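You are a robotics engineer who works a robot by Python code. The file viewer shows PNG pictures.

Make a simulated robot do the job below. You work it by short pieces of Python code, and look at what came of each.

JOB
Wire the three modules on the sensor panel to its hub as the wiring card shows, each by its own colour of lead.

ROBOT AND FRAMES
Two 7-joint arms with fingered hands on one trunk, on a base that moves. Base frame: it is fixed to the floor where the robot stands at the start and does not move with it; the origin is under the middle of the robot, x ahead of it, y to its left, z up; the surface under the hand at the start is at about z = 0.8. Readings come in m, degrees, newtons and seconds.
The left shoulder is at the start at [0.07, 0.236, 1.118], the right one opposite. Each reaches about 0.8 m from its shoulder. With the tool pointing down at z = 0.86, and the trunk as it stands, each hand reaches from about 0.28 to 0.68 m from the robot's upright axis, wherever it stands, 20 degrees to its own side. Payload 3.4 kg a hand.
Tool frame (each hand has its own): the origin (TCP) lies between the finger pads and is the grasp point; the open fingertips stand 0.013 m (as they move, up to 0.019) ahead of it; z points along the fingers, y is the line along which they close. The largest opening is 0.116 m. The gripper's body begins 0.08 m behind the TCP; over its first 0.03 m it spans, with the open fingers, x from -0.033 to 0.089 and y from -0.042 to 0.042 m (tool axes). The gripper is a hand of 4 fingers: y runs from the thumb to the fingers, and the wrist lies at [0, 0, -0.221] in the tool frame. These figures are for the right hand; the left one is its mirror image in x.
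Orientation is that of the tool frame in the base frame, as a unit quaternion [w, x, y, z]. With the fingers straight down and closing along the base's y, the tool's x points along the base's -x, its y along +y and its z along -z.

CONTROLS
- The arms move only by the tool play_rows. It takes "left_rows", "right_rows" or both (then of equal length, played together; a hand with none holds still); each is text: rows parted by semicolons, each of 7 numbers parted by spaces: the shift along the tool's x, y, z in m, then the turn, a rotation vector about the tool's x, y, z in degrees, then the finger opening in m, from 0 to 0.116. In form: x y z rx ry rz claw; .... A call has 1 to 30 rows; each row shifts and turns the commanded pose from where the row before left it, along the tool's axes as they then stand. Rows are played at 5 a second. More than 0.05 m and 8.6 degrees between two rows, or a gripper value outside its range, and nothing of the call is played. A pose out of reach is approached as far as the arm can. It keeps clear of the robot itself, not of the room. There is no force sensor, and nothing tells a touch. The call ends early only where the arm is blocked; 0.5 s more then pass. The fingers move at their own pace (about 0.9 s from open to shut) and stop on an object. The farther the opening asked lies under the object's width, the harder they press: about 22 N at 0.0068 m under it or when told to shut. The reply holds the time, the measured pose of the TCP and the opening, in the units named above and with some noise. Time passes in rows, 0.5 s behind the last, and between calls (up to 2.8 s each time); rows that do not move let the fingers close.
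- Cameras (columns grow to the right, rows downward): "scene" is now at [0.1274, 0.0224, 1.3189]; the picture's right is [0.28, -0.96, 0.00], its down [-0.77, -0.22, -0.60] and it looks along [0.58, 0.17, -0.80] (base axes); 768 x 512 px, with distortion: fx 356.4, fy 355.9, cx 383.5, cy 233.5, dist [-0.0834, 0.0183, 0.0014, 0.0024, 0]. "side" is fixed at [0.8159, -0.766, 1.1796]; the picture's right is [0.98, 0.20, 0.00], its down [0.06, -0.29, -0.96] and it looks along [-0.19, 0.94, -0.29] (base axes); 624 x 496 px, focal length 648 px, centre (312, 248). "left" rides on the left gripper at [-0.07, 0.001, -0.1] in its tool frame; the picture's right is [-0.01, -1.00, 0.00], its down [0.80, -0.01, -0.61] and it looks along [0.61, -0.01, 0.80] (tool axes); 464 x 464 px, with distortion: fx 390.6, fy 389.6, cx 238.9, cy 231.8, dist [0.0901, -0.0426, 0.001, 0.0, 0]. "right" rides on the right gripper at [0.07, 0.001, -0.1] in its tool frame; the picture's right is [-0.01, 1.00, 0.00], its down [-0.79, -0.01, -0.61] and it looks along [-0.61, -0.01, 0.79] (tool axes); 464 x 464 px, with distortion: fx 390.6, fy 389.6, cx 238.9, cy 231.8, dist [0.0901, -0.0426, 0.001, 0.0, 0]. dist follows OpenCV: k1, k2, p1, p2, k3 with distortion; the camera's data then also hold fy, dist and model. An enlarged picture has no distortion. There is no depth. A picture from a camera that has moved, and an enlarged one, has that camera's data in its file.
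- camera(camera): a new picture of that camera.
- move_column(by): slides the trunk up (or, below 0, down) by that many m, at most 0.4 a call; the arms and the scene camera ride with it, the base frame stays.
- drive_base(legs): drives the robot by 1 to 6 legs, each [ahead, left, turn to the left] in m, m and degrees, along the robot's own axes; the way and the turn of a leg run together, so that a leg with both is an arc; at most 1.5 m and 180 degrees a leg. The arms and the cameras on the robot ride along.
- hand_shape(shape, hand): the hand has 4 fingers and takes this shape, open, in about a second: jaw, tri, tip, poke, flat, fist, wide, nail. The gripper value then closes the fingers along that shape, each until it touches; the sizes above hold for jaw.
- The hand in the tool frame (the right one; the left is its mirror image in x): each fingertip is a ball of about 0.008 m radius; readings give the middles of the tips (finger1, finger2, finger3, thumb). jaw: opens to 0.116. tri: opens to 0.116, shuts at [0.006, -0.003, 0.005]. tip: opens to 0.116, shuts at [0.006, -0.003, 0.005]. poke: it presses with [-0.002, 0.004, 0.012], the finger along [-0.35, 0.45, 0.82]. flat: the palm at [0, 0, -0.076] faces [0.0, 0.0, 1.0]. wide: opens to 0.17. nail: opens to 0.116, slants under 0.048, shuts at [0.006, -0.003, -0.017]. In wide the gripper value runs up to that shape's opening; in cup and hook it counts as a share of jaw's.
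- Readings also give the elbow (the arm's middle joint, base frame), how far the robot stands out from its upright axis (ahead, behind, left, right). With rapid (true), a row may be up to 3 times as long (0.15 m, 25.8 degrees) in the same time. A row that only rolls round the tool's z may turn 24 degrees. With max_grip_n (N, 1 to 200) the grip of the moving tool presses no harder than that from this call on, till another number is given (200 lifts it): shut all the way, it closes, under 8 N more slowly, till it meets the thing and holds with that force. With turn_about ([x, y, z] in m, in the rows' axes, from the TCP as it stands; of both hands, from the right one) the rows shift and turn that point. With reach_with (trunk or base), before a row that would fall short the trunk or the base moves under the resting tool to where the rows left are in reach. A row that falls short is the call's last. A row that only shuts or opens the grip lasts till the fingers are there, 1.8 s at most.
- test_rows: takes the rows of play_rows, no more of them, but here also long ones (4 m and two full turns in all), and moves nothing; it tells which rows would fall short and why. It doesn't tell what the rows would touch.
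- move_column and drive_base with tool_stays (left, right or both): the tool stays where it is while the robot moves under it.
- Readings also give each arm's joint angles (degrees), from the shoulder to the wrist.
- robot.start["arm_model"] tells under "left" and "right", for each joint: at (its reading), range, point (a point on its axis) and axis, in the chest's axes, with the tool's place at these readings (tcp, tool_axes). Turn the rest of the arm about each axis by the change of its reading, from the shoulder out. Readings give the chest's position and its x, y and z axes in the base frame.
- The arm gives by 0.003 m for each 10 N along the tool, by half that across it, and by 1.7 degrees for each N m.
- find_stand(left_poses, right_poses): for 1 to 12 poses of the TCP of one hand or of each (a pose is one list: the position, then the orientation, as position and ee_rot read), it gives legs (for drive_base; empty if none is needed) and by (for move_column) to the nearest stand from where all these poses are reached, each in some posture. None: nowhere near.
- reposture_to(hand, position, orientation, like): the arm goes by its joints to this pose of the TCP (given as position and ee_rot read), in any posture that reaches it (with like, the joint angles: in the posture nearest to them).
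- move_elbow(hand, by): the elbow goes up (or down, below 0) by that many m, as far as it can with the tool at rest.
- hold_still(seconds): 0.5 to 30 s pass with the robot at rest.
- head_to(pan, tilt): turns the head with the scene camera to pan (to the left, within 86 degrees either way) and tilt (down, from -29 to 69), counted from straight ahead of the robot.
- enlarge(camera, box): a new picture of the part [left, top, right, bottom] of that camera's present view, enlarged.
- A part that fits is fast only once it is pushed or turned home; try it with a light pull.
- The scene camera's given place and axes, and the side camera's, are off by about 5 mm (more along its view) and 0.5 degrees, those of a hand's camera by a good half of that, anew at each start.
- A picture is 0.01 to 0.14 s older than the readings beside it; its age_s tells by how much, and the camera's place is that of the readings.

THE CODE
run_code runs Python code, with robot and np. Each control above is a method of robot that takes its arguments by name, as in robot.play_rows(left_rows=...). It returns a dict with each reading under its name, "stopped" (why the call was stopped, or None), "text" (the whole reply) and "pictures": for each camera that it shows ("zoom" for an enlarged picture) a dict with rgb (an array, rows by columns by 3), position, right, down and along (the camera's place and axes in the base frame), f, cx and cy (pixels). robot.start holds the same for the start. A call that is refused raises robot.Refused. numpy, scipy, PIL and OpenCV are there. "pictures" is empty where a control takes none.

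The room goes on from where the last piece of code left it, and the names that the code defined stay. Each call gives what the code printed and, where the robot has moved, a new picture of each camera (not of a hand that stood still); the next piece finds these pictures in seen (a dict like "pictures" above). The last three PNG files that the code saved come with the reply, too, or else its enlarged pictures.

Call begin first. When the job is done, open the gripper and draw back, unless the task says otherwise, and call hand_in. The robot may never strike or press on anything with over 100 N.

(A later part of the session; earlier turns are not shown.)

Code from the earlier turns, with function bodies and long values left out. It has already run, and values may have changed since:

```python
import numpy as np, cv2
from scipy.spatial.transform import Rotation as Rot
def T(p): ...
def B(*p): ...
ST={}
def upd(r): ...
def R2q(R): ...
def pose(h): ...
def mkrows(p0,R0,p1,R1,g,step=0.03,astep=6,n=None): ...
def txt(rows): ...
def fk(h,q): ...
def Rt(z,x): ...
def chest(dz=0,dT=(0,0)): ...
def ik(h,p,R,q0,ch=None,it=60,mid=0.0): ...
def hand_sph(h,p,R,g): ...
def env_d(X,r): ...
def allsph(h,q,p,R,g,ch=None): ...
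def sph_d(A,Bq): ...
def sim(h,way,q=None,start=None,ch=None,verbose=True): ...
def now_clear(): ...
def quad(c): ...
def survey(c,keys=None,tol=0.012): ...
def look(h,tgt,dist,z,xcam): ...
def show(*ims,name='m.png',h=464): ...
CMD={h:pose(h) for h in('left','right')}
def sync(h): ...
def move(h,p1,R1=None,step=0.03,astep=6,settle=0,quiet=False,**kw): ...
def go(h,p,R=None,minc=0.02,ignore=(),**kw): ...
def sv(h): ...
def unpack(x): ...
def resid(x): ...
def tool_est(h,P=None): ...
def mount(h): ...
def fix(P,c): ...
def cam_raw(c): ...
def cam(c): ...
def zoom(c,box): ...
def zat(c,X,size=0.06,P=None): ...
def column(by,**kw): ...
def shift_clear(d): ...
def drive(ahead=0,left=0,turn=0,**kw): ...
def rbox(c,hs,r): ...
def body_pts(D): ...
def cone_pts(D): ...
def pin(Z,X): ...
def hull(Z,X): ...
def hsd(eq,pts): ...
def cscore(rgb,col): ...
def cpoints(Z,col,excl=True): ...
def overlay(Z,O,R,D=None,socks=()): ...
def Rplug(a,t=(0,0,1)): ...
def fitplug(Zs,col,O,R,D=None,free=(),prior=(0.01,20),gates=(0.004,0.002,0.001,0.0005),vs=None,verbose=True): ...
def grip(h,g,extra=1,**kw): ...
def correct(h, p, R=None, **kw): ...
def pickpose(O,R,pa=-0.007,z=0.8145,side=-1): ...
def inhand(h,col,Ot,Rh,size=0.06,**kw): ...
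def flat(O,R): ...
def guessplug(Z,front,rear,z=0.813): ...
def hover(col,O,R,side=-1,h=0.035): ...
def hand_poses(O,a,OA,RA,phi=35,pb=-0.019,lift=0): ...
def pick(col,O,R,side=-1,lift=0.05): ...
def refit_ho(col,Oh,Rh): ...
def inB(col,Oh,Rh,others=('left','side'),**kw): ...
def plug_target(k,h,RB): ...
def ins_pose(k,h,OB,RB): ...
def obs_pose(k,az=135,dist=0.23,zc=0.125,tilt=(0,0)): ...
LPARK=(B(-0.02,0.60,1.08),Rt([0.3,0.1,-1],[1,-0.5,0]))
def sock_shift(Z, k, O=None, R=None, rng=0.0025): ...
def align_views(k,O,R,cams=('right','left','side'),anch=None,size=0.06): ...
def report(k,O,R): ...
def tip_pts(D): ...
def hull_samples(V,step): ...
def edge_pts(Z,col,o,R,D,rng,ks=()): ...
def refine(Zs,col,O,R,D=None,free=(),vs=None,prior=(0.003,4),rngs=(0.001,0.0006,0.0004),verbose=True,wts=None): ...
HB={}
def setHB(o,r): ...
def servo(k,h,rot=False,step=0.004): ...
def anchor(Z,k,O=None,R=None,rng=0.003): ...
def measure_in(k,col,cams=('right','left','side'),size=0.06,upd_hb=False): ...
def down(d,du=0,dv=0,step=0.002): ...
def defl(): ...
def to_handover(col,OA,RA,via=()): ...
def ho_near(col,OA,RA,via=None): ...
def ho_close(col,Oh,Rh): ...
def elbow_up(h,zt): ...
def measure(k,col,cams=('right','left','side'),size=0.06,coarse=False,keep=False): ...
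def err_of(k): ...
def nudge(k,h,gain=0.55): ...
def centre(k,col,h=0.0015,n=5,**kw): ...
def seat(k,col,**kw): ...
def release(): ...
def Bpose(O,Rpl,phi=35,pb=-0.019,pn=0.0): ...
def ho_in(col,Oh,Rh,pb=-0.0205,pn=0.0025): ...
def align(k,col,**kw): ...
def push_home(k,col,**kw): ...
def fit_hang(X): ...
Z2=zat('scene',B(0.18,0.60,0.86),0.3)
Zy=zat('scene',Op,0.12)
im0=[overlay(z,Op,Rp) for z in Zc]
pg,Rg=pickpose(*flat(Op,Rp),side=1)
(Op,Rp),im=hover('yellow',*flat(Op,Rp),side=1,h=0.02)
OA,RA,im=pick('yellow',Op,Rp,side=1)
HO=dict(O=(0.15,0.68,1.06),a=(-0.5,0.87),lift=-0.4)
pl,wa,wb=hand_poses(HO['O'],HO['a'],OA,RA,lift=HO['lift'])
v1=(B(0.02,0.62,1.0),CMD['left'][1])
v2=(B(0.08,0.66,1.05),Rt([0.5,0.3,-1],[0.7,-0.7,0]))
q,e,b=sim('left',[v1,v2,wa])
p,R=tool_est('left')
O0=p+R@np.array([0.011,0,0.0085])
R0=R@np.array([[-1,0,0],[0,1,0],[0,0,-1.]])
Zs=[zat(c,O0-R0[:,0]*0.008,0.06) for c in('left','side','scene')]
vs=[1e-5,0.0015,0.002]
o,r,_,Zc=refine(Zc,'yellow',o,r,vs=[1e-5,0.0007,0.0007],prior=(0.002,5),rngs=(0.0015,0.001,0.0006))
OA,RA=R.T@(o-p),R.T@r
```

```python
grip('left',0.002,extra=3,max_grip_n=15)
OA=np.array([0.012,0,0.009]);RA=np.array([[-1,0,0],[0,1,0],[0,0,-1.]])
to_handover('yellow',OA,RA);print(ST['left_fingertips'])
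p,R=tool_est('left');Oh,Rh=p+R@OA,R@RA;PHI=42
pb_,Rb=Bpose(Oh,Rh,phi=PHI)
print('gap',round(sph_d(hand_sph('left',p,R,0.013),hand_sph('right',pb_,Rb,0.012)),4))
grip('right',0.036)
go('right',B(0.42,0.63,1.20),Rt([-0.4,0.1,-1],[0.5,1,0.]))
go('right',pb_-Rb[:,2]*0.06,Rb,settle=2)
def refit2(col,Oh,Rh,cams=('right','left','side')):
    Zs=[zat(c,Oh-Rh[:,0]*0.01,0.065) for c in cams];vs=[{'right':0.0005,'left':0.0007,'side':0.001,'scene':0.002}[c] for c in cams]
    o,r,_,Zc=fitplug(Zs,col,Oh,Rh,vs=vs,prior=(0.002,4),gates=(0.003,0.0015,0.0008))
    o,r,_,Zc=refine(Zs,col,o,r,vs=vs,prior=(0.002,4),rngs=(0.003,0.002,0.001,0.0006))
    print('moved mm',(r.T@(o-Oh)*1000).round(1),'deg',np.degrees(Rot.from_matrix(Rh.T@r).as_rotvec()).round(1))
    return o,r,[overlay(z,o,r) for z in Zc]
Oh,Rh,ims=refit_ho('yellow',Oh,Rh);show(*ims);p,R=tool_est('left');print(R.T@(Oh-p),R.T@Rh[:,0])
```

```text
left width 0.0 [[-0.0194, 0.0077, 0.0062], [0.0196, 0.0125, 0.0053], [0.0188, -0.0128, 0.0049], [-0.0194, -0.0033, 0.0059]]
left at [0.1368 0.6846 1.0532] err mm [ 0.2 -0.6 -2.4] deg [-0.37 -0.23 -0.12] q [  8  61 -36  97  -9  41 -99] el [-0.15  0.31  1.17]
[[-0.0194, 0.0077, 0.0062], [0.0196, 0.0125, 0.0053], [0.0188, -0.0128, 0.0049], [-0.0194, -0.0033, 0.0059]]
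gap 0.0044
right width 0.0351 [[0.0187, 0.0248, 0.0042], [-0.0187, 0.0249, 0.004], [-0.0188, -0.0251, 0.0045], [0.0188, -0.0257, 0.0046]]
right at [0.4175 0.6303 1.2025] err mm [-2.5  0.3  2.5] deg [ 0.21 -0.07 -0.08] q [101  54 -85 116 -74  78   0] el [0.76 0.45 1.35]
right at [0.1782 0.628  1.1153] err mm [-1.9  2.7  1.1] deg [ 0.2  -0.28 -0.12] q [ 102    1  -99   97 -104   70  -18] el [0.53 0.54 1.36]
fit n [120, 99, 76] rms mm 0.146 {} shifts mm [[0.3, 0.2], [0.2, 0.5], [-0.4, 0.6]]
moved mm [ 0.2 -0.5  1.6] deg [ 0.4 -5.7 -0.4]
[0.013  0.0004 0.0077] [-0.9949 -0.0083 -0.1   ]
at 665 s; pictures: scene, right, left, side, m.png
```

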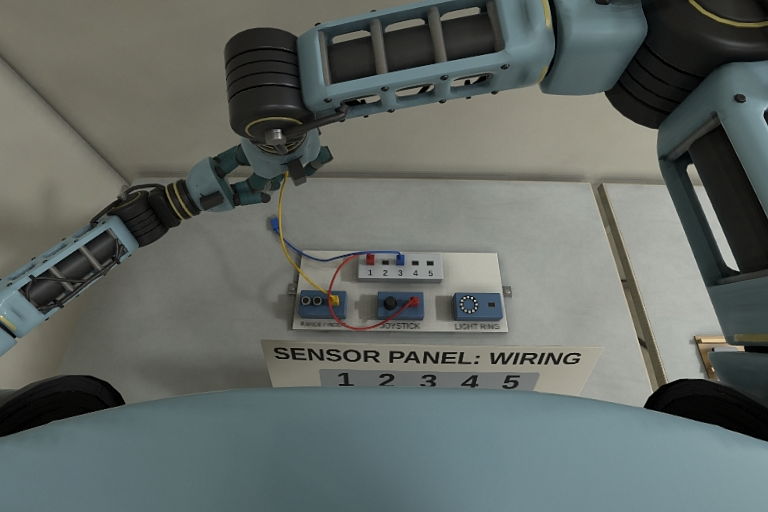

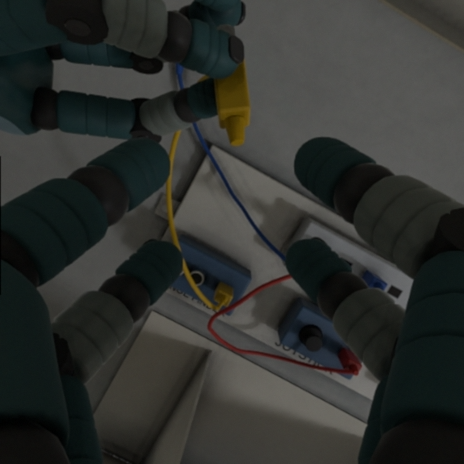

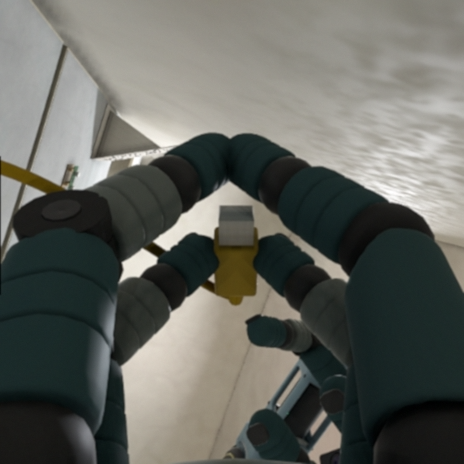

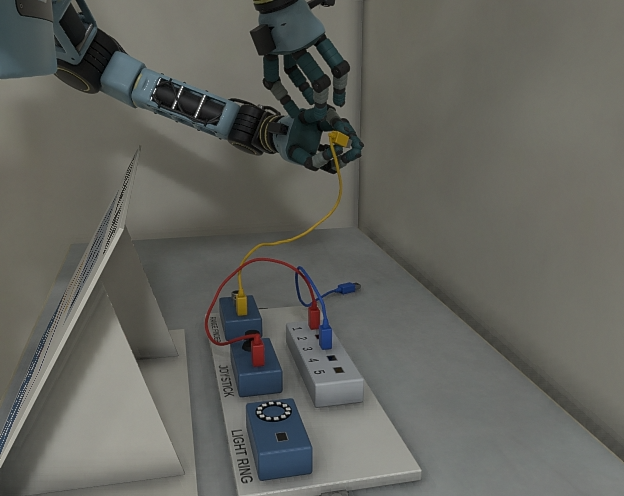

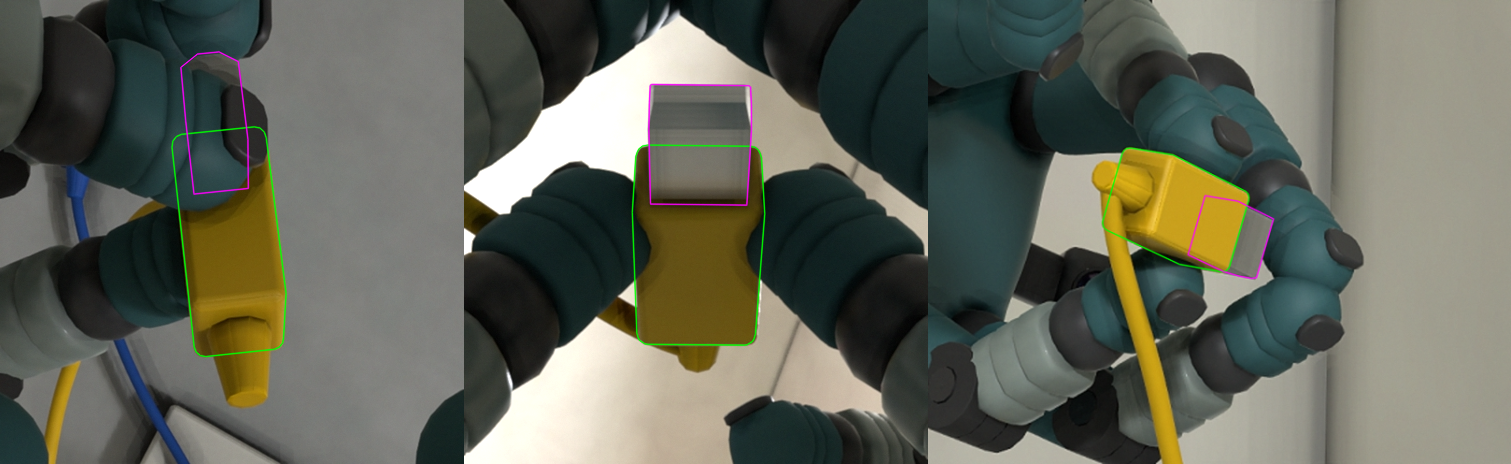

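```python
def ho_in(col,Oh,Rh,pb=-0.0205,pn=0.002,phi=35):
    pb_,Rb=Bpose(Oh,Rh,phi,pb,pn)
    correct('right',pb_-Rb[:,2]*0.03,Rb,step=0.01)
    Oh,Rh,ims=refit_ho(col,Oh,Rh);pb_,Rb=Bpose(Oh,Rh,phi,pb,pn)
    correct('right',pb_-Rb[:,2]*0.004,step=0.008)
    correct('right',pb_,step=0.004)
    Z=zat('right',Oh-Rh[:,0]*0.01,0.07)
    return Oh,Rh,ims+[overlay(Z,Oh,Rh)]
Oh,Rh,ims=ho_in('yellow',Oh,Rh,pb=-0.0205,pn=0.001,phi=PHI)
ims2=ho_close('yellow',Oh,Rh);show(ims[-1],*ims2)
```

```text
right now [0.178  0.6381 1.0884] off mm [ 0.2 -0.1 -0.2] deg [-0.01 -0.08  0.09]
fit n [131, 83, 68] rms mm 0.128 {} shifts mm [[0.1, 0.2], [0.2, -1.5], [1.0, 1.0]]
moved mm [ 1.3 -0.  -0.8] deg [-0.2  0.1  0.2]
right now [0.1689 0.6465 1.065 ] off mm [-1.3 -2.   0. ] deg None
right now [0.1691 0.6504 1.061 ] off mm [ 0.   0.4 -0.4] deg None
right width 0.016 [[0.0187, 0.0157, 0.0048], [-0.0193, 0.0151, 0.0043], [-0.0195, -0.015, 0.0044], [0.0189, -0.0163, 0.005]]
right width 0.0106 [[0.018, 0.0112, 0.0037], [-0.0185, 0.0055, 0.0009], [-0.0192, -0.0047, 0.0018], [0.0197, -0.0123, 0.0043]]
left width 0.0405 [[-0.0186, 0.028, 0.0035], [0.0189, 0.0281, 0.0046], [0.0181, -0.0289, 0.0054], [-0.0193, -0.0277, 0.0053]]
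left at [0.1088 0.6712 1.0549] err mm [-1.8  1.  -0.7] deg [-0.44 -0.25 -0.2 ] q [   4   66  -34   98   -4   44 -102] el [-0.16  0.3   1.19]
left at [0.0593 0.6415 1.0552] err mm [ 0.7  1.2 -0.4] deg [-0.21 -0.22 -0.11] q [  -8   74  -27   97    4   52 -108] el [-0.18  0.28  1.22]
fit n [169, 98] rms mm 0.114 {} shifts mm [[0.0, 0.0], [-0.7, -0.5]]
refine n [(109, 45), (55, 42)] med mm 0.038 {} shifts [[0.0, -0.0], [0.09, 0.41]]
OB [ 0.0309 -0.0005  0.0173] a [ 0.6618 -0.0073  0.7497] t [-0.0055 -1.     -0.0049] pinch in plug [-17.8   0.1  -0.4]
at 677 s; pictures: scene, right, left, side, m.png
```

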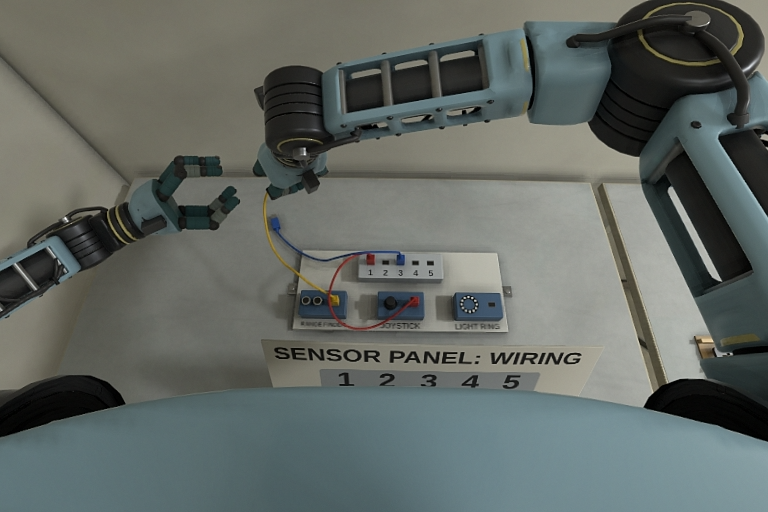

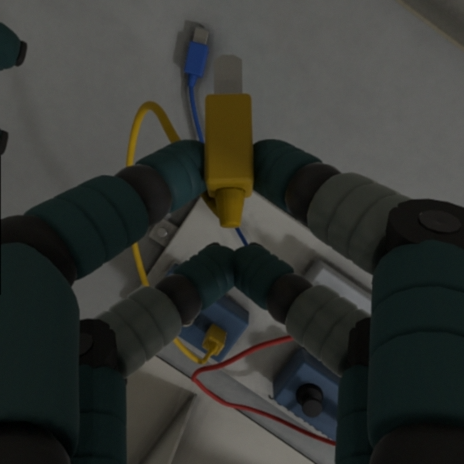

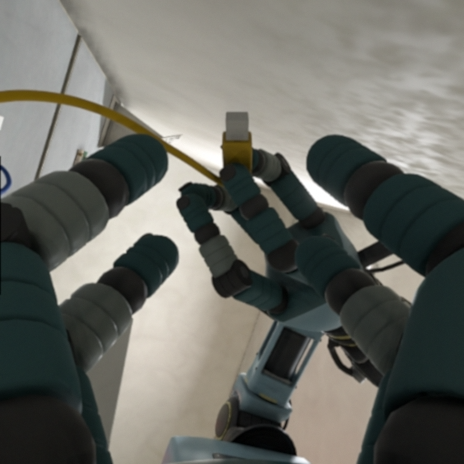

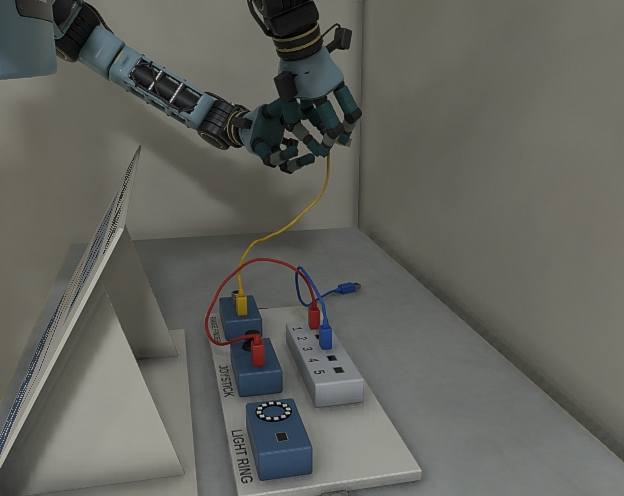

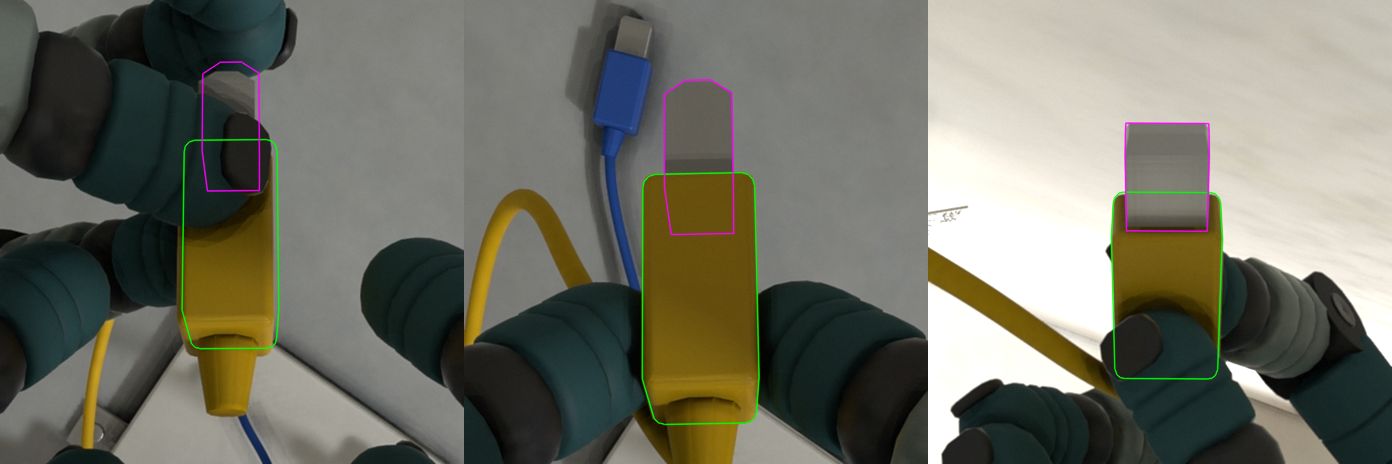

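```python
go('left',B(-0.01,0.63,1.09));go('left',B(-0.02,0.63,1.09),LPARK[1])
wi=ins_pose('h4',0.015,HB['O'],HB['R'])
go('right',B(0.20,0.60,1.13),wi[1],step=0.012,astep=5,settle=1)
elbow_up('right',1.31)
go('right',B(0.30,0.555,1.12),step=0.012)
go('right',B(0.39,0.575,1.03),step=0.01)
go('right',wi[0]+B(0.012,0,0.05),step=0.01,settle=2);now_clear()
Z=zat('side',B(0.3,0.56,0.9),0.22);Z2=zat('scene',B(0.3,0.56,0.9),0.22);show(Z,Z2,h=512)
```

```text
left at [-0.0122  0.6292  1.0896] err mm [-2.2 -0.8 -0.4] deg [-0.51 -0.19 -0.32] q [ -17   88  -22   93   18   64 -113] el [-0.19  0.28  1.28]
left at [-0.021   0.6308  1.0879] err mm [-1.   0.8 -2.1] deg [-0.03 -0.56 -0.11] q [-24 147 -12 110  -9  40 -47] el [-0.07  0.38  1.51]
right at [0.1988 0.6012 1.1324] err mm [-1.2  1.2  2.4] deg [ 0.34  0.09 -0.14] q [ 83  25 -86 107 -89  52  80] el [0.64 0.53 1.29]
elbow right None [0.6415 0.5291 1.3111]
right at [0.3008 0.5563 1.1223] err mm [0.8 1.3 2.3] deg [ 0.38  0.11 -0.05] q [ 89  49 -94 128 -84  46  76] el [0.74 0.47 1.31]
right at [0.3932 0.5767 1.0314] err mm [3.2 1.7 1.4] deg [0.25 0.11 0.07] q [ 77  64 -98 123 -79  42  48] el [0.79 0.41 1.27]
right at [0.3804 0.6028 0.9571] err mm [0.3 1.2 3. ] deg [ 0.25 -0.02  0.17] q [  70   54 -101  109  -78   36   39] el [0.76 0.44 1.24]
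left {'back': 0.169, 'lwall': 0.242, 'card': 0.235, 'table': 0.265, 'panel': 0.271}
right {'back': 0.203, 'lwall': 0.733, 'card': 0.125, 'table': 0.133, 'panel': 0.091}
between 0.352
at 698 s; pictures: scene, right, left, side, m.png
```

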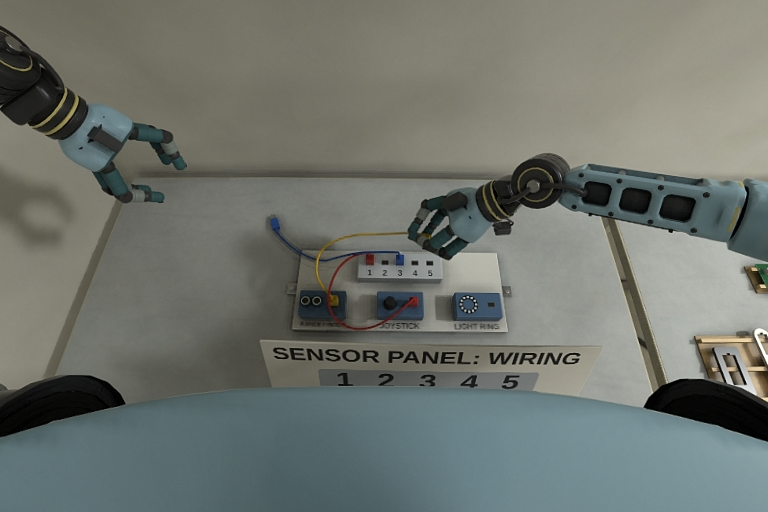

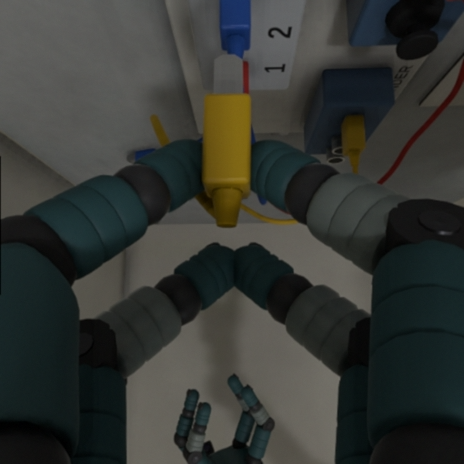

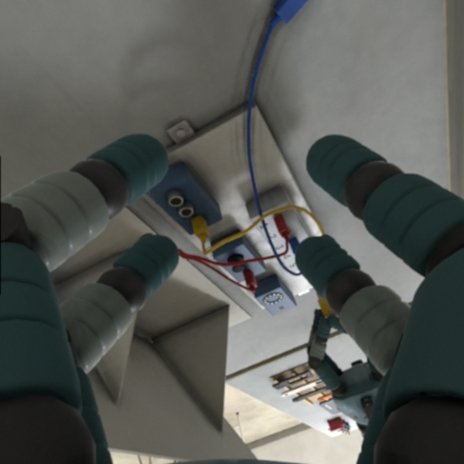

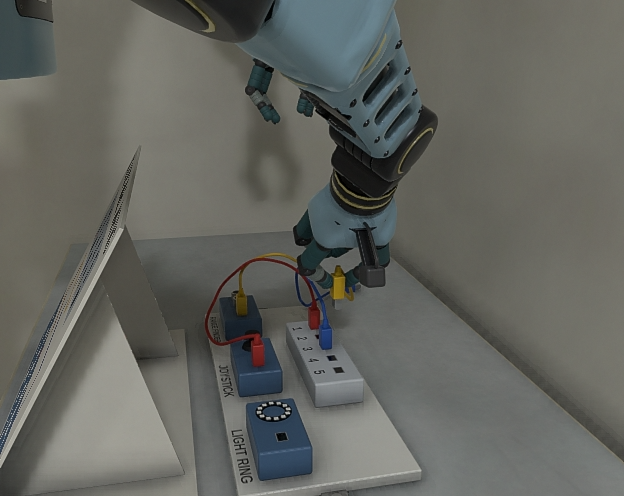

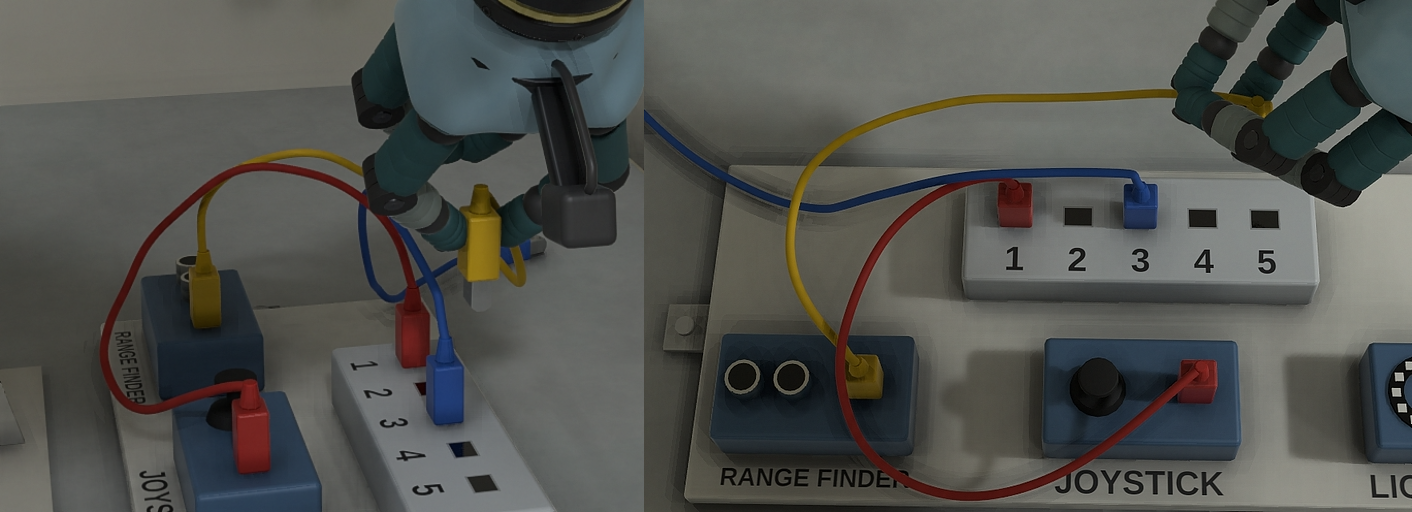

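```python
p,R=pose('left')
r=upd(robot.move_elbow(hand='left',by=-0.1));print(r['stopped'],ST['left_joint angles'],T(ST['left_elbow']));now_clear()
r=upd(robot.move_elbow(hand='left',by=-0.12));print(r['stopped'],ST['left_joint angles'],T(ST['left_elbow']));now_clear()
print('left off',(pose('left')[0]-CMD['left'][0])*1000)
go('right',wi[0]+B(0.008,0,0.005),step=0.008,minc=0.015)
go('right',*wi,step=0.004,minc=0.015,settle=2)
```

```text
None [-22.3, 114.7, 7.3, 109.4, -56.6, 57.1, -13.7] [-0.1622  0.3347  1.4058]
left {'back': 0.169, 'lwall': 0.154, 'card': 0.234, 'table': 0.265, 'panel': 0.271}
right {'back': 0.203, 'lwall': 0.733, 'card': 0.125, 'table': 0.132, 'panel': 0.09}
between 0.352
None [-54.4, 97.7, 50.2, 109.4, -73.8, 72.7, -5.9] [-0.1854  0.323   1.3282]
left {'back': 0.169, 'lwall': 0.133, 'card': 0.234, 'table': 0.265, 'panel': 0.271}
right {'back': 0.203, 'lwall': 0.733, 'card': 0.125, 'table': 0.132, 'panel': 0.09}
between 0.352
left off [-0.2686  1.1305 -1.9   ]
right at [0.3755 0.6044 0.9091] err mm [-0.6  2.8 -0. ] deg [ 0.25 -0.02  0.17] q [  64   50 -101  102  -78   32   34] el [0.74 0.45 1.22]
right at [0.3689 0.6035 0.9057] err mm [0.7 1.9 1.6] deg [ 0.25 -0.02  0.17] q [  64   48 -102  102  -79   32   35] el [0.74 0.45 1.21]
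at 705 s; pictures: scene, right, side
```

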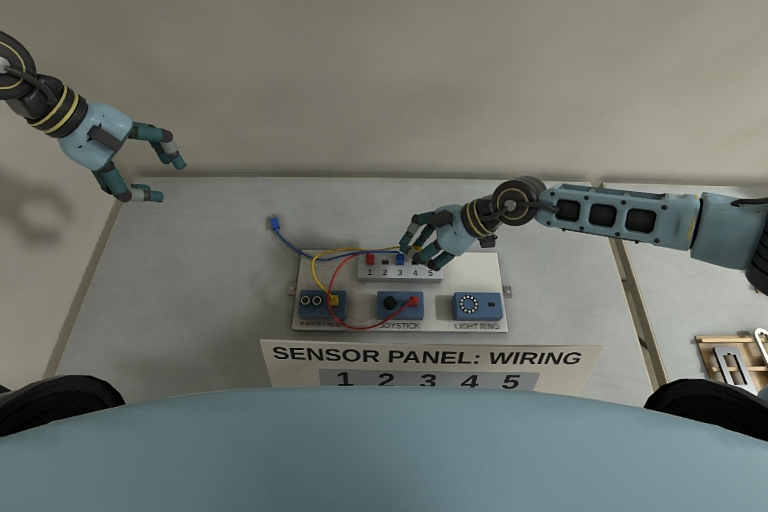

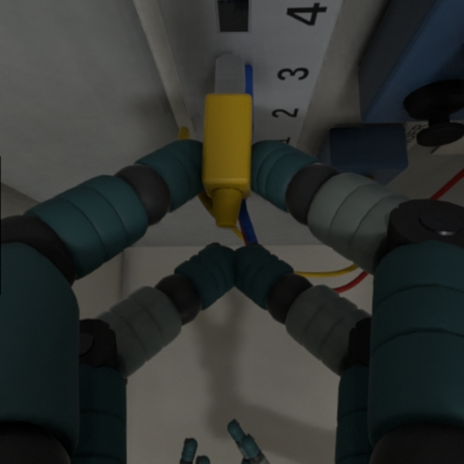

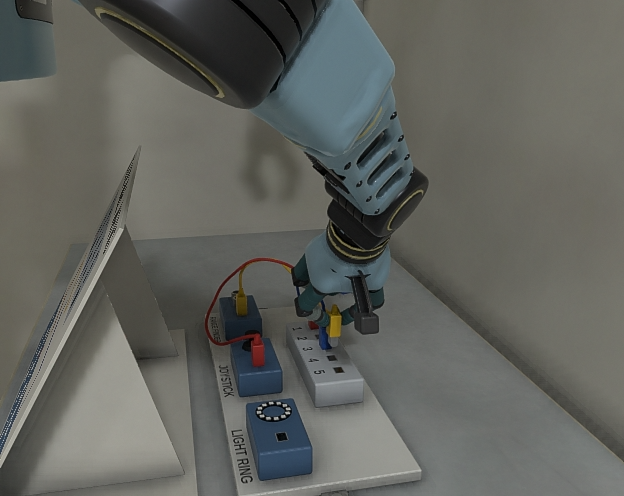

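```python
p,R=CMD['left'];qt,e=ik('left',p,R,[52,80,-48,110,-82,83,-3]);q0=np.array(ST['left_joint angles']);print(qt.round(0),e)
c,C=chest();worst={}
for s in np.linspace(0,1,15):
    q=q0+(qt-q0)*s;t,Rr,_,_=fk('left',q);d=env_d(*allsph('left',q,C@t+c,C@Rr,0.04))
    for k in d:worst[k]=round(min(worst.get(k,9),float(d[k])),3)
print(worst);assert min(worst.values())>0.06
r=upd(robot.reposture_to(hand='left',position=[float(x) for x in p],orientation=R2q(R),like=[float(x) for x in qt]));print(r['stopped'],ST['left_joint angles'],T(ST['left_elbow']));sync('left')
wo=obs_pose('h4',az=112,dist=0.2,zc=0.135);print(T(wo[0]))
grip('left',0.116)
go('left',wo[0]+B(-0.10,-0.01,0.19),wo[1]);go('left',wo[0]+[0,0,0.10],wo[1])
sim('left',[wo])
```

```text
[ 50.  82. -49. 109. -82.  81.  -4.] 3.1187082690045364e-06
{'back': 0.17, 'lwall': 0.127, 'card': 0.234, 'table': 0.264, 'panel': 0.273}
None [-67.1, 96.1, 67.8, 110.2, -74.7, 77.7, -4.1] [-0.185   0.3206  1.3047]
[0.3321 0.721  0.8775]
left width 0.1156 [[-0.0196, 0.0661, 0.0043], [0.0191, 0.0656, 0.0053], [0.0188, -0.0663, 0.0047], [-0.0187, -0.0656, 0.0052]]
Traceback (most recent call last):
  File "code90", line 11, in <module>
    go('left',wo[0]+B(-0.10,-0.01,0.19),wo[1]);go('left',wo[0]+[0,0,0.10],wo[1])
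    ~~^^^^^^^^^^^^^^^^^^^^^^^^^^^^^^^^^^^^^^^^
  File "code15", line 19, in go
    if bad or e>0.012: raise RuntimeError(f'unsafe {bad} err {e:.4f} q {q.round(0)}')
                       ^^^^^^^^^^^^^^^^^^^^^^^^^^^^^^^^^^^^^^^^^^^^^^^^^^^^^^^^^^^^^^
RuntimeError: unsafe {} err 0.0419 q [-66. 147.  61.  99. -73.  64. -11.]
at 710 s; pictures: scene, left, side
```

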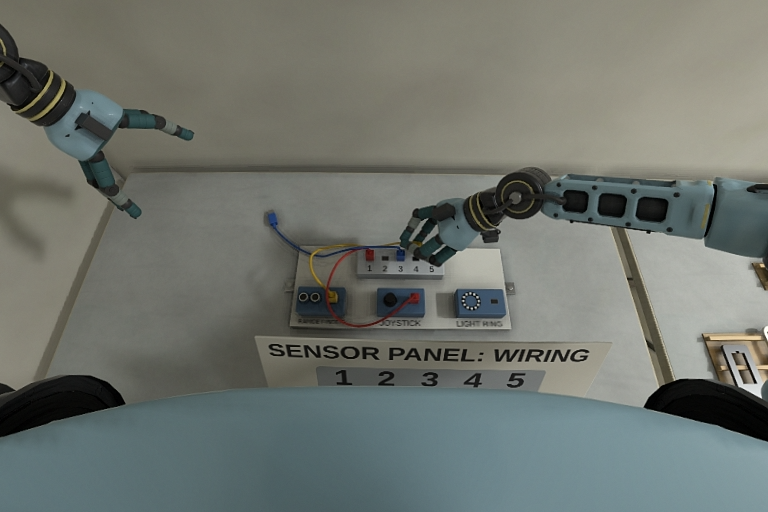

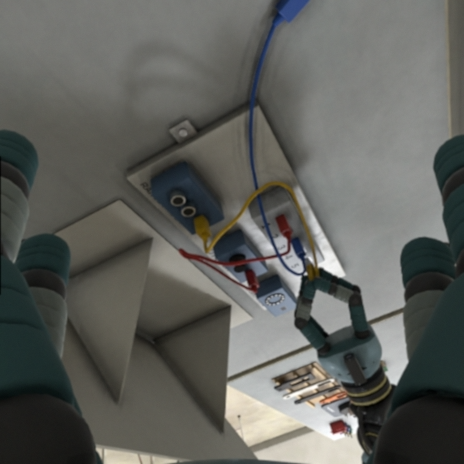

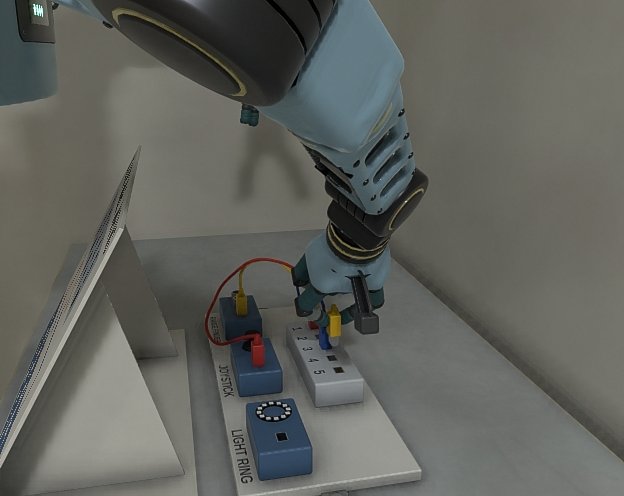

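```python
print(r['text'])
move('right',CMD['right'][0]+B(0.008,0,0.035),step=0.008)
p1=B(0.13,0.66,1.10);R1=wo[1]
qt,e=ik('left',p1,R1,[70,45,-65,100,-105,100,-15]);print(qt.round(0),e)
print(robot.test_rows(left_rows=txt(mkrows(*CMD['left'],p1,R1,0.116)))['text'])
```

```text
clock: 708.8
left_position: [0.5646, 0.2783, 1.0904]
left_ee_rot: [-0.001, -0.677, 0.721, -0.151]
left_gripper_width: 0.0405
left_shape: tip
left_fingertips: [[-0.0186, 0.028, 0.0035], [0.0189, 0.0281, 0.0046], [0.0181, -0.0289, 0.0054], [-0.0193, -0.0277, 0.0053]]
left_joint angles: [-67.1, 96.1, 67.8, 110.2, -74.7, 77.7, -4.1]
left_elbow: [0.2155, 0.3009, 1.3047]
right_position: [0.702, -0.0866, 0.9057]
right_ee_rot: [-0.19, 0.786, -0.506, -0.298]
right_gripper_width: 0.0111
right_shape: tip
right_fingertips: [[0.019, 0.011, 0.0027], [-0.0185, 0.0055, 0.0009], [-0.0192, -0.0047, 0.0018], [0.0197, -0.0123, 0.0043]]
right_joint angles: [70.4, 49.1, -106.7, 104.5, -76.2, 30.5, 37.0]
right_elbow: [0.7192, -0.487, 1.215]
trunk travel left (down, up): [-0.819, 0.121]
robot x, y, heading: [0.3109, -0.2114, 25.0]
stands out: [0.499, 0.263, 0.569, 0.495]
chest position: [0.314, -0.2072, 1.29]
chest axes: [[0.9076, 0.4198, -0.0023], [-0.4198, 0.9076, -0.0007], [0.0018, 0.0016, 1.0]]
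head pan, tilt: [0.0, 61.9]
right at [0.3773 0.6034 0.9377] err mm [ 1.1  1.8 -1.4] deg [0.31 0.02 0.05] q [  73   52 -106  108  -76   33   38] el [0.75 0.45 1.24]
[  71.   45.  -64.  105. -100.  106.  -13.] 1.3493125557624428e-05
every row is in reach
left fingertips at the last pose, as now bent (base frame): [[0.621, 0.214, 1.096], [0.595, 0.186, 1.095], [0.69, 0.095, 1.095], [0.717, 0.123, 1.095]]
at 712 s; pictures: scene, right, side
```

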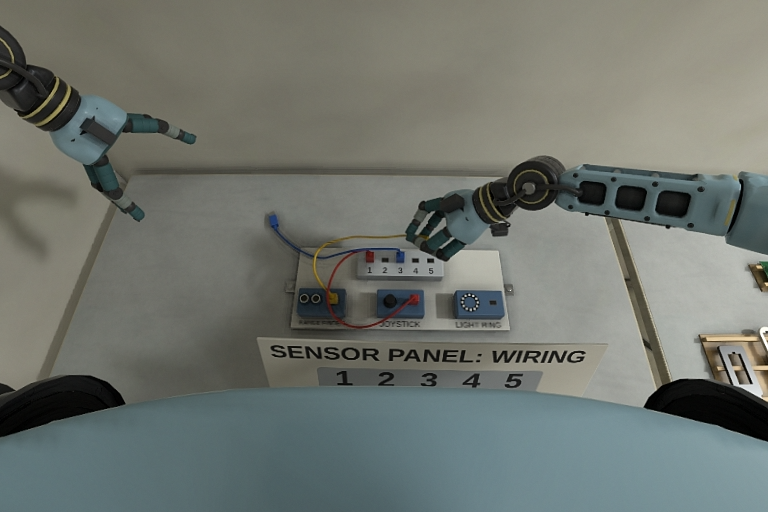

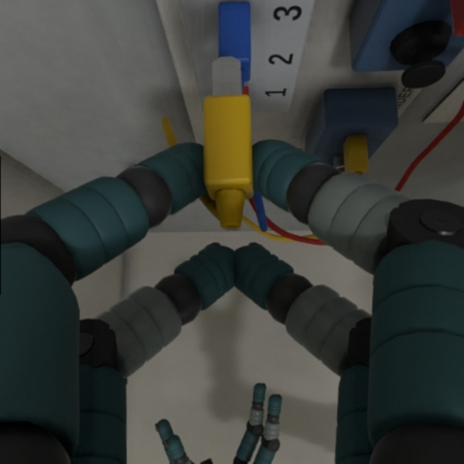

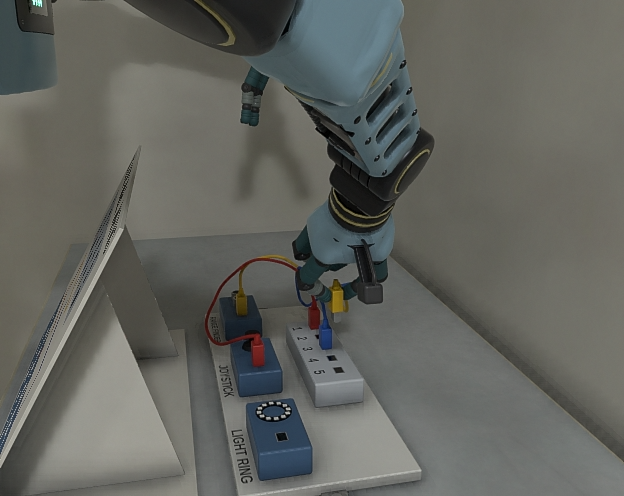

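```python
q0=np.array(ST['left_joint angles']);c,C=chest();worst={};O_=allsph('right',ST['right_joint angles'],*pose('right'),0.01)
for s in np.linspace(0,1,15):
    q=q0+(qt-q0)*s;t,Rr,_,_=fk('left',q);A_=allsph('left',q,C@t+c,C@Rr,0.116);d=env_d(*A_);d['other']=sph_d(A_,O_)
    for k in d:worst[k]=round(min(worst.get(k,9),float(d[k])),3)
print(worst);assert min(worst.values())>0.06
r=upd(robot.reposture_to(hand='left',position=[float(x) for x in p1],orientation=R2q(R1),like=[float(x) for x in qt]));print(r['stopped'],ST['left_joint angles'],T(ST['left_elbow']),T(ST['left_position']),T(ST['chest position']));sync('left')
```

```text
{'back': 0.109, 'lwall': 0.128, 'card': 0.198, 'table': 0.209, 'panel': 0.214, 'other': 0.202}
None [71.9, 45.5, -63.8, 105.9, -99.1, 105.8, -12.3] [-0.0943  0.4665  1.2433] [0.1308 0.6606 1.0999] [0.3197 0.2001 1.2984]
at 716 s; pictures: scene, left, side
```

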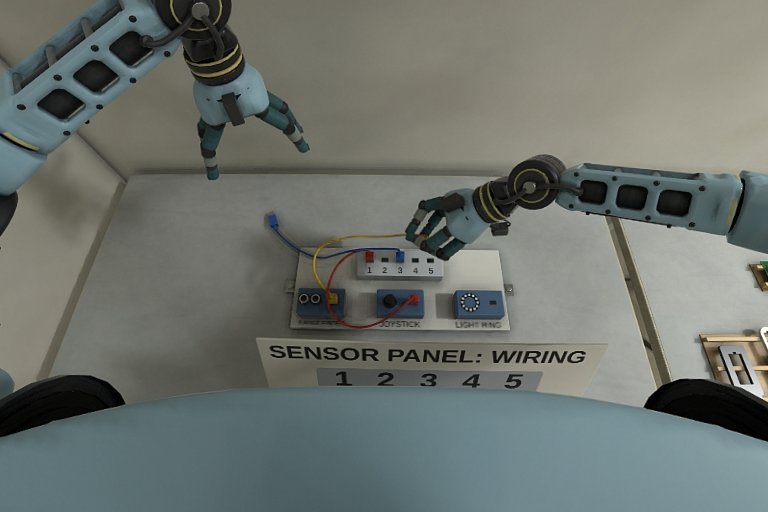

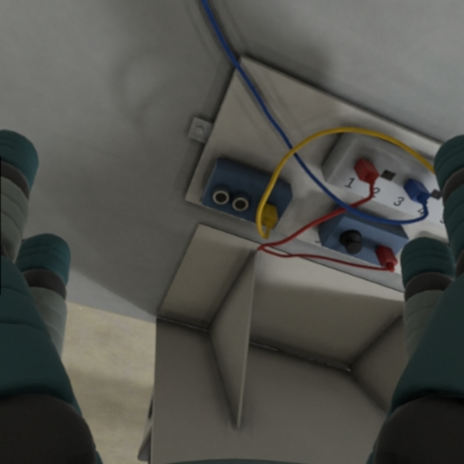

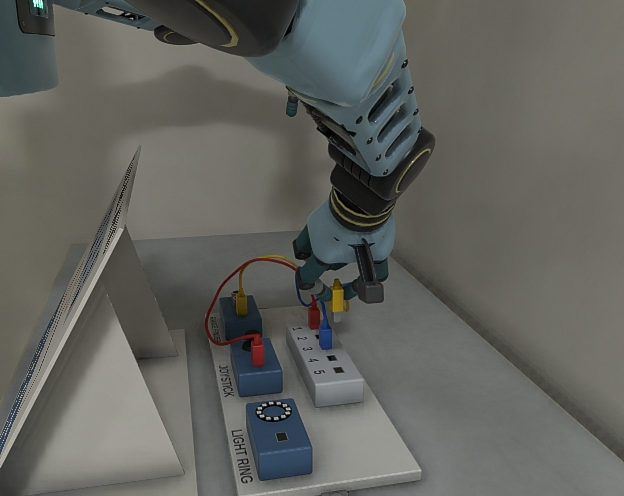

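```python
import inspect
print(T(pose('right')[0]), T(pose('left')[0]))
print(T(wi[0]), T(wo[0]))
```

```text
[0.3768 0.602  0.9386] [0.1308 0.6606 1.0999]
[0.3681 0.6016 0.9041] [0.3321 0.721  0.8775]
at 716 s; pictures: none, as the robot has not moved
```

```python
go('right',wi[0]+B(0.008,0,0.005),step=0.008,minc=0.015); go('right',*wi,step=0.004,minc=0.015,settle=2)
go('left',wo[0]+B(-0.10,-0.01,0.19),wo[1]); go('left',wo[0]+[0,0,0.10],wo[1])
print(now_clear())
```

```text
right at [0.3767 0.6035 0.9107] err mm [0.6 1.9 1.6] deg [0.25 0.11 0.07] q [  69   50 -106  103  -75   30   34] el [0.75 0.45 1.22]
right at [0.3686 0.6031 0.9057] err mm [0.4 1.5 1.6] deg [ 0.28 -0.05  0.23] q [  69   48 -107  102  -76   30   35] el [0.74 0.46 1.22]
left at [0.2319 0.7096 1.0671] err mm [-0.2 -1.5 -0.4] deg [-0.12 -0.11  0.01] q [  73   24  -71   85 -107  100  -12] el [-0.    0.52  1.25]
left at [0.3312 0.7215 0.9736] err mm [-0.9  0.5 -3.9] deg [-0.11  0.    0.01] q [  69    3  -78   60 -114   88  -13] el [0.1  0.52 1.22]
left {'back': 0.047, 'lwall': 0.403, 'card': 0.134, 'table': 0.161, 'panel': 0.126}
right {'back': 0.203, 'lwall': 0.721, 'card': 0.108, 'table': 0.082, 'panel': 0.04}
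between 0.07
None
at 723 s; pictures: scene, right, left, side
```

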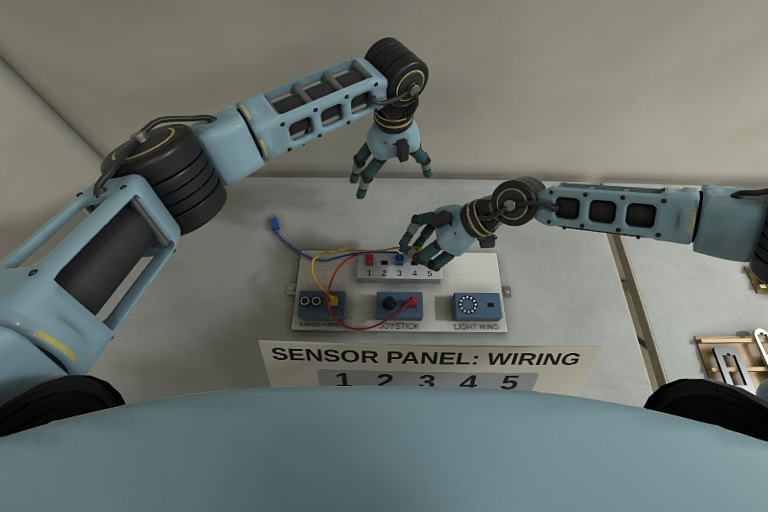

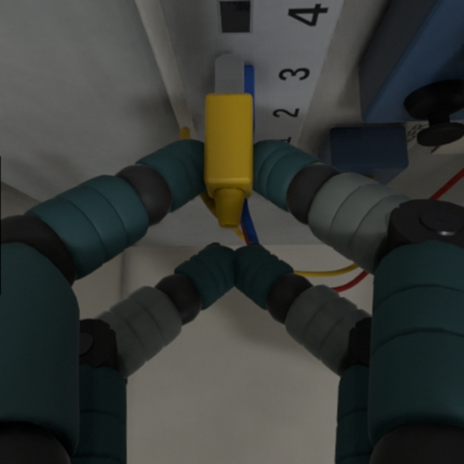

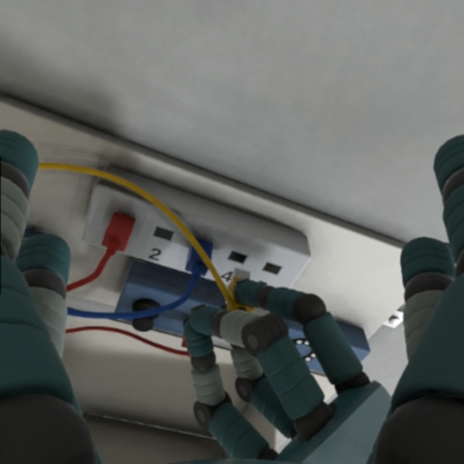

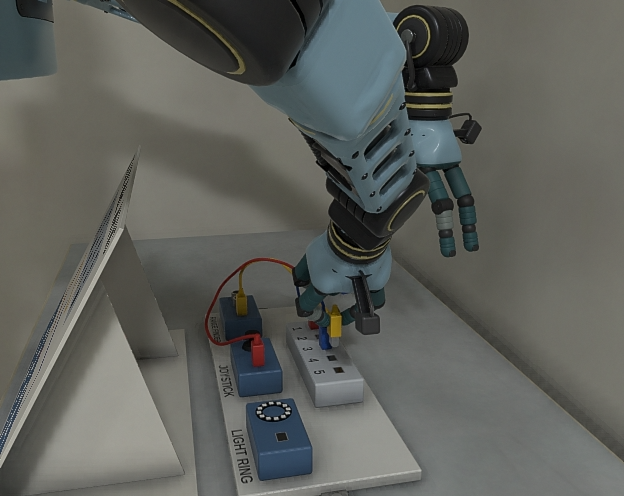

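```python
go('left',*wo,settle=2)
measure('h4','yellow',coarse=True);show(*HB['ims'],name='m1.png')
```

```text
left at [0.3311 0.7216 0.8765] err mm [-1.1  0.6 -1. ] deg [0.   0.   0.01] q [  62   -5  -83   43 -116   76  -20] el [0.13 0.51 1.19]
   right h4 shift mm [-0.14  0.93] score 0.29 [14, 14, 14, 14]
   left h4 shift mm [-0.54 -0.24] score 0.27 [14, 14, 14, 14]
   side h4 shift mm [0.04 0.07] score 0.29 [14, 14, 14, 14]
refine n [(85, 43), (61, 42), (62, 40)] med mm 0.042 {} shifts [[-0.02, 0.02], [-0.04, 0.02], [0.01, 0.04]]
tip-socket mm (u,v,z) [ 1.87  1.68 17.3 ] lean deg (tip toward u,v) [ 0.3 -0.4] yaw 0.6
at 724 s; pictures: scene, left, side, m1.png
```

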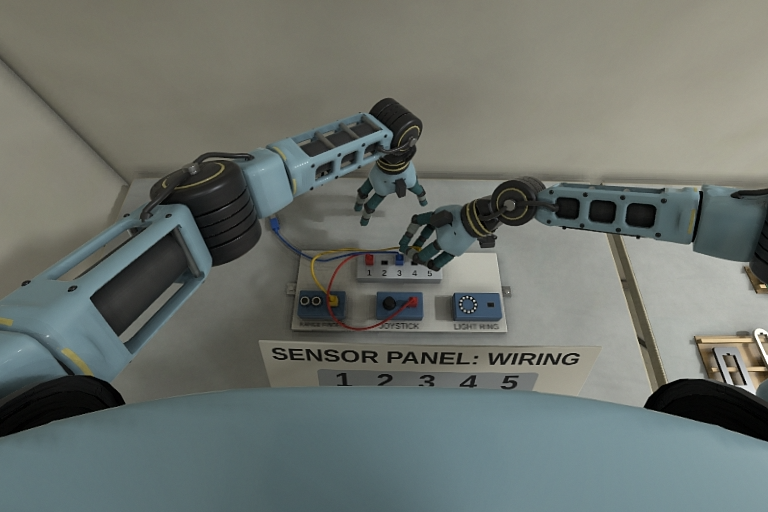

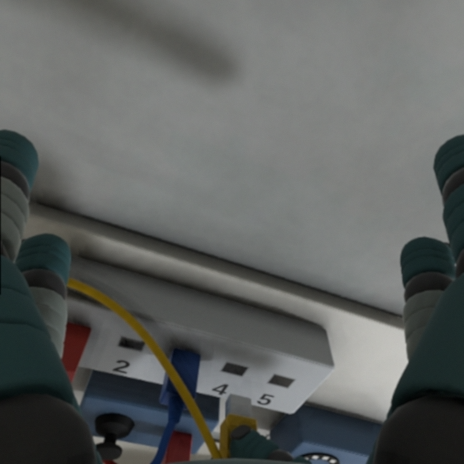

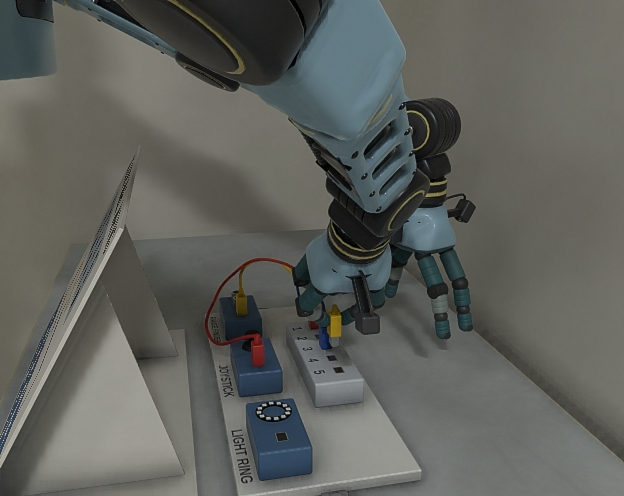

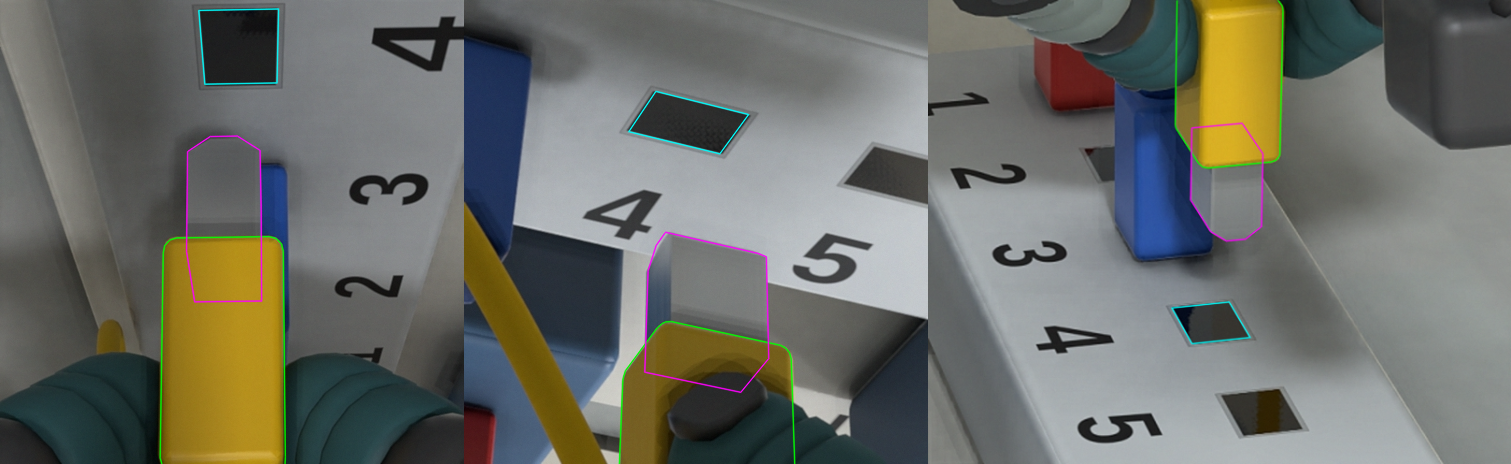

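```python
print(align('h4','yellow'))
```

```text
right h4 shift mm [-0.14  0.93] score 0.29 [14, 14, 14, 14]
   left h4 shift mm [-0.54 -0.24] score 0.27 [14, 14, 14, 14]
   side h4 shift mm [0.04 0.07] score 0.29 [14, 14, 14, 14]
refine n [(88, 41), (61, 42), (62, 39)] med mm 0.042 {} shifts [[-0.02, 0.02], [-0.04, 0.02], [0.01, 0.04]]
tip-socket mm (u,v,z) [ 1.82  1.69 17.31] lean deg (tip toward u,v) [ 0.1 -0.4] yaw 0.5
   right h4 shift mm [-0.    0.27] score 0.29 [14, 14, 14, 14]
   left h4 shift mm [-0.25  0.33] score 0.26 [14, 14, 14, 14]
   side h4 shift mm [0.05 0.08] score 0.26 [14, 14, 14, 14]
refine n [(100, 41), (64, 48), (63, 39)] med mm 0.045 {} shifts [[-0.06, -0.05], [-0.06, 0.03], [-0.02, -0.01]]
tip-socket mm (u,v,z) [-0.1  -0.01 10.51] lean deg (tip toward u,v) [-0.4 -0.1] yaw 0.2
   right h4 shift mm [ 1.21 -1.48] score 0.3 [9, 14, 9, 0]
refine n [(96, 42), (63, 32), (65, 39)] med mm 0.034 {} shifts [[0.0, -0.15], [-0.09, 0.05], [0.06, -0.1]]
tip-socket mm (u,v,z) [-0.89  0.78  5.3 ] lean deg (tip toward u,v) [-0.3 -0.3] yaw -0.1
   right h4 shift mm [ 0.3  -0.25] score 0.28 [14, 14, 7, 1]
refine n [(96, 44), (62, 49), (67, 39)] med mm 0.042 {} shifts [[-0.02, -0.08], [-0.11, 0.07], [0.07, -0.02]]
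tip-socket mm (u,v,z) [-0.92  0.21  1.84] lean deg (tip toward u,v) [-0.2 -0.2] yaw -0.2
   right h4 shift mm [-1.13 -0.25] score 0.19 [14, 14, 3, 0]
refine n [(101, 45), (61, 51), (68, 39)] med mm 0.043 {} shifts [[-0.12, -0.17], [-0.14, 0.11], [-0.0, -0.06]]
tip-socket mm (u,v,z) [ 0.09 -0.74  1.06] lean deg (tip toward u,v) [ 0.  -0.3] yaw -0.3
   right h4 shift mm [0.04 0.16] score 0.26 [5, 14, 14, 0]
refine n [(98, 45), (61, 48), (71, 39)] med mm 0.051 {} shifts [[-0.03, -0.11], [-0.09, 0.06], [0.04, -0.06]]
tip-socket mm (u,v,z) [-0.96 -0.46  1.46] lean deg (tip toward u,v) [-0.  -0.1] yaw -0.1
   right h4 shift mm [-0.28 -0.22] score 0.3 [14, 14, 3, 0]
refine n [(88, 45), (63, 51), (70, 38)] med mm 0.049 {} shifts [[-0.02, -0.1], [-0.1, 0.06], [0.05, -0.04]]
tip-socket mm (u,v,z) [-1.2   0.75  1.38] lean deg (tip toward u,v) [-1.1  1.3] yaw 1.4
   right h4 shift mm [-0.86 -0.32] score 0.29 [14, 14, 6, 0]
refine n [(95, 45), (63, 50), (73, 38)] med mm 0.044 {} shifts [[-0.03, -0.12], [-0.09, 0.07], [0.05, -0.05]]
tip-socket mm (u,v,z) [-0.24 -0.23  2.62] lean deg (tip toward u,v) [-1.1  1.3] yaw 1.3
False
at 732 s; pictures: scene, right, side, m1.png, m2.png
```

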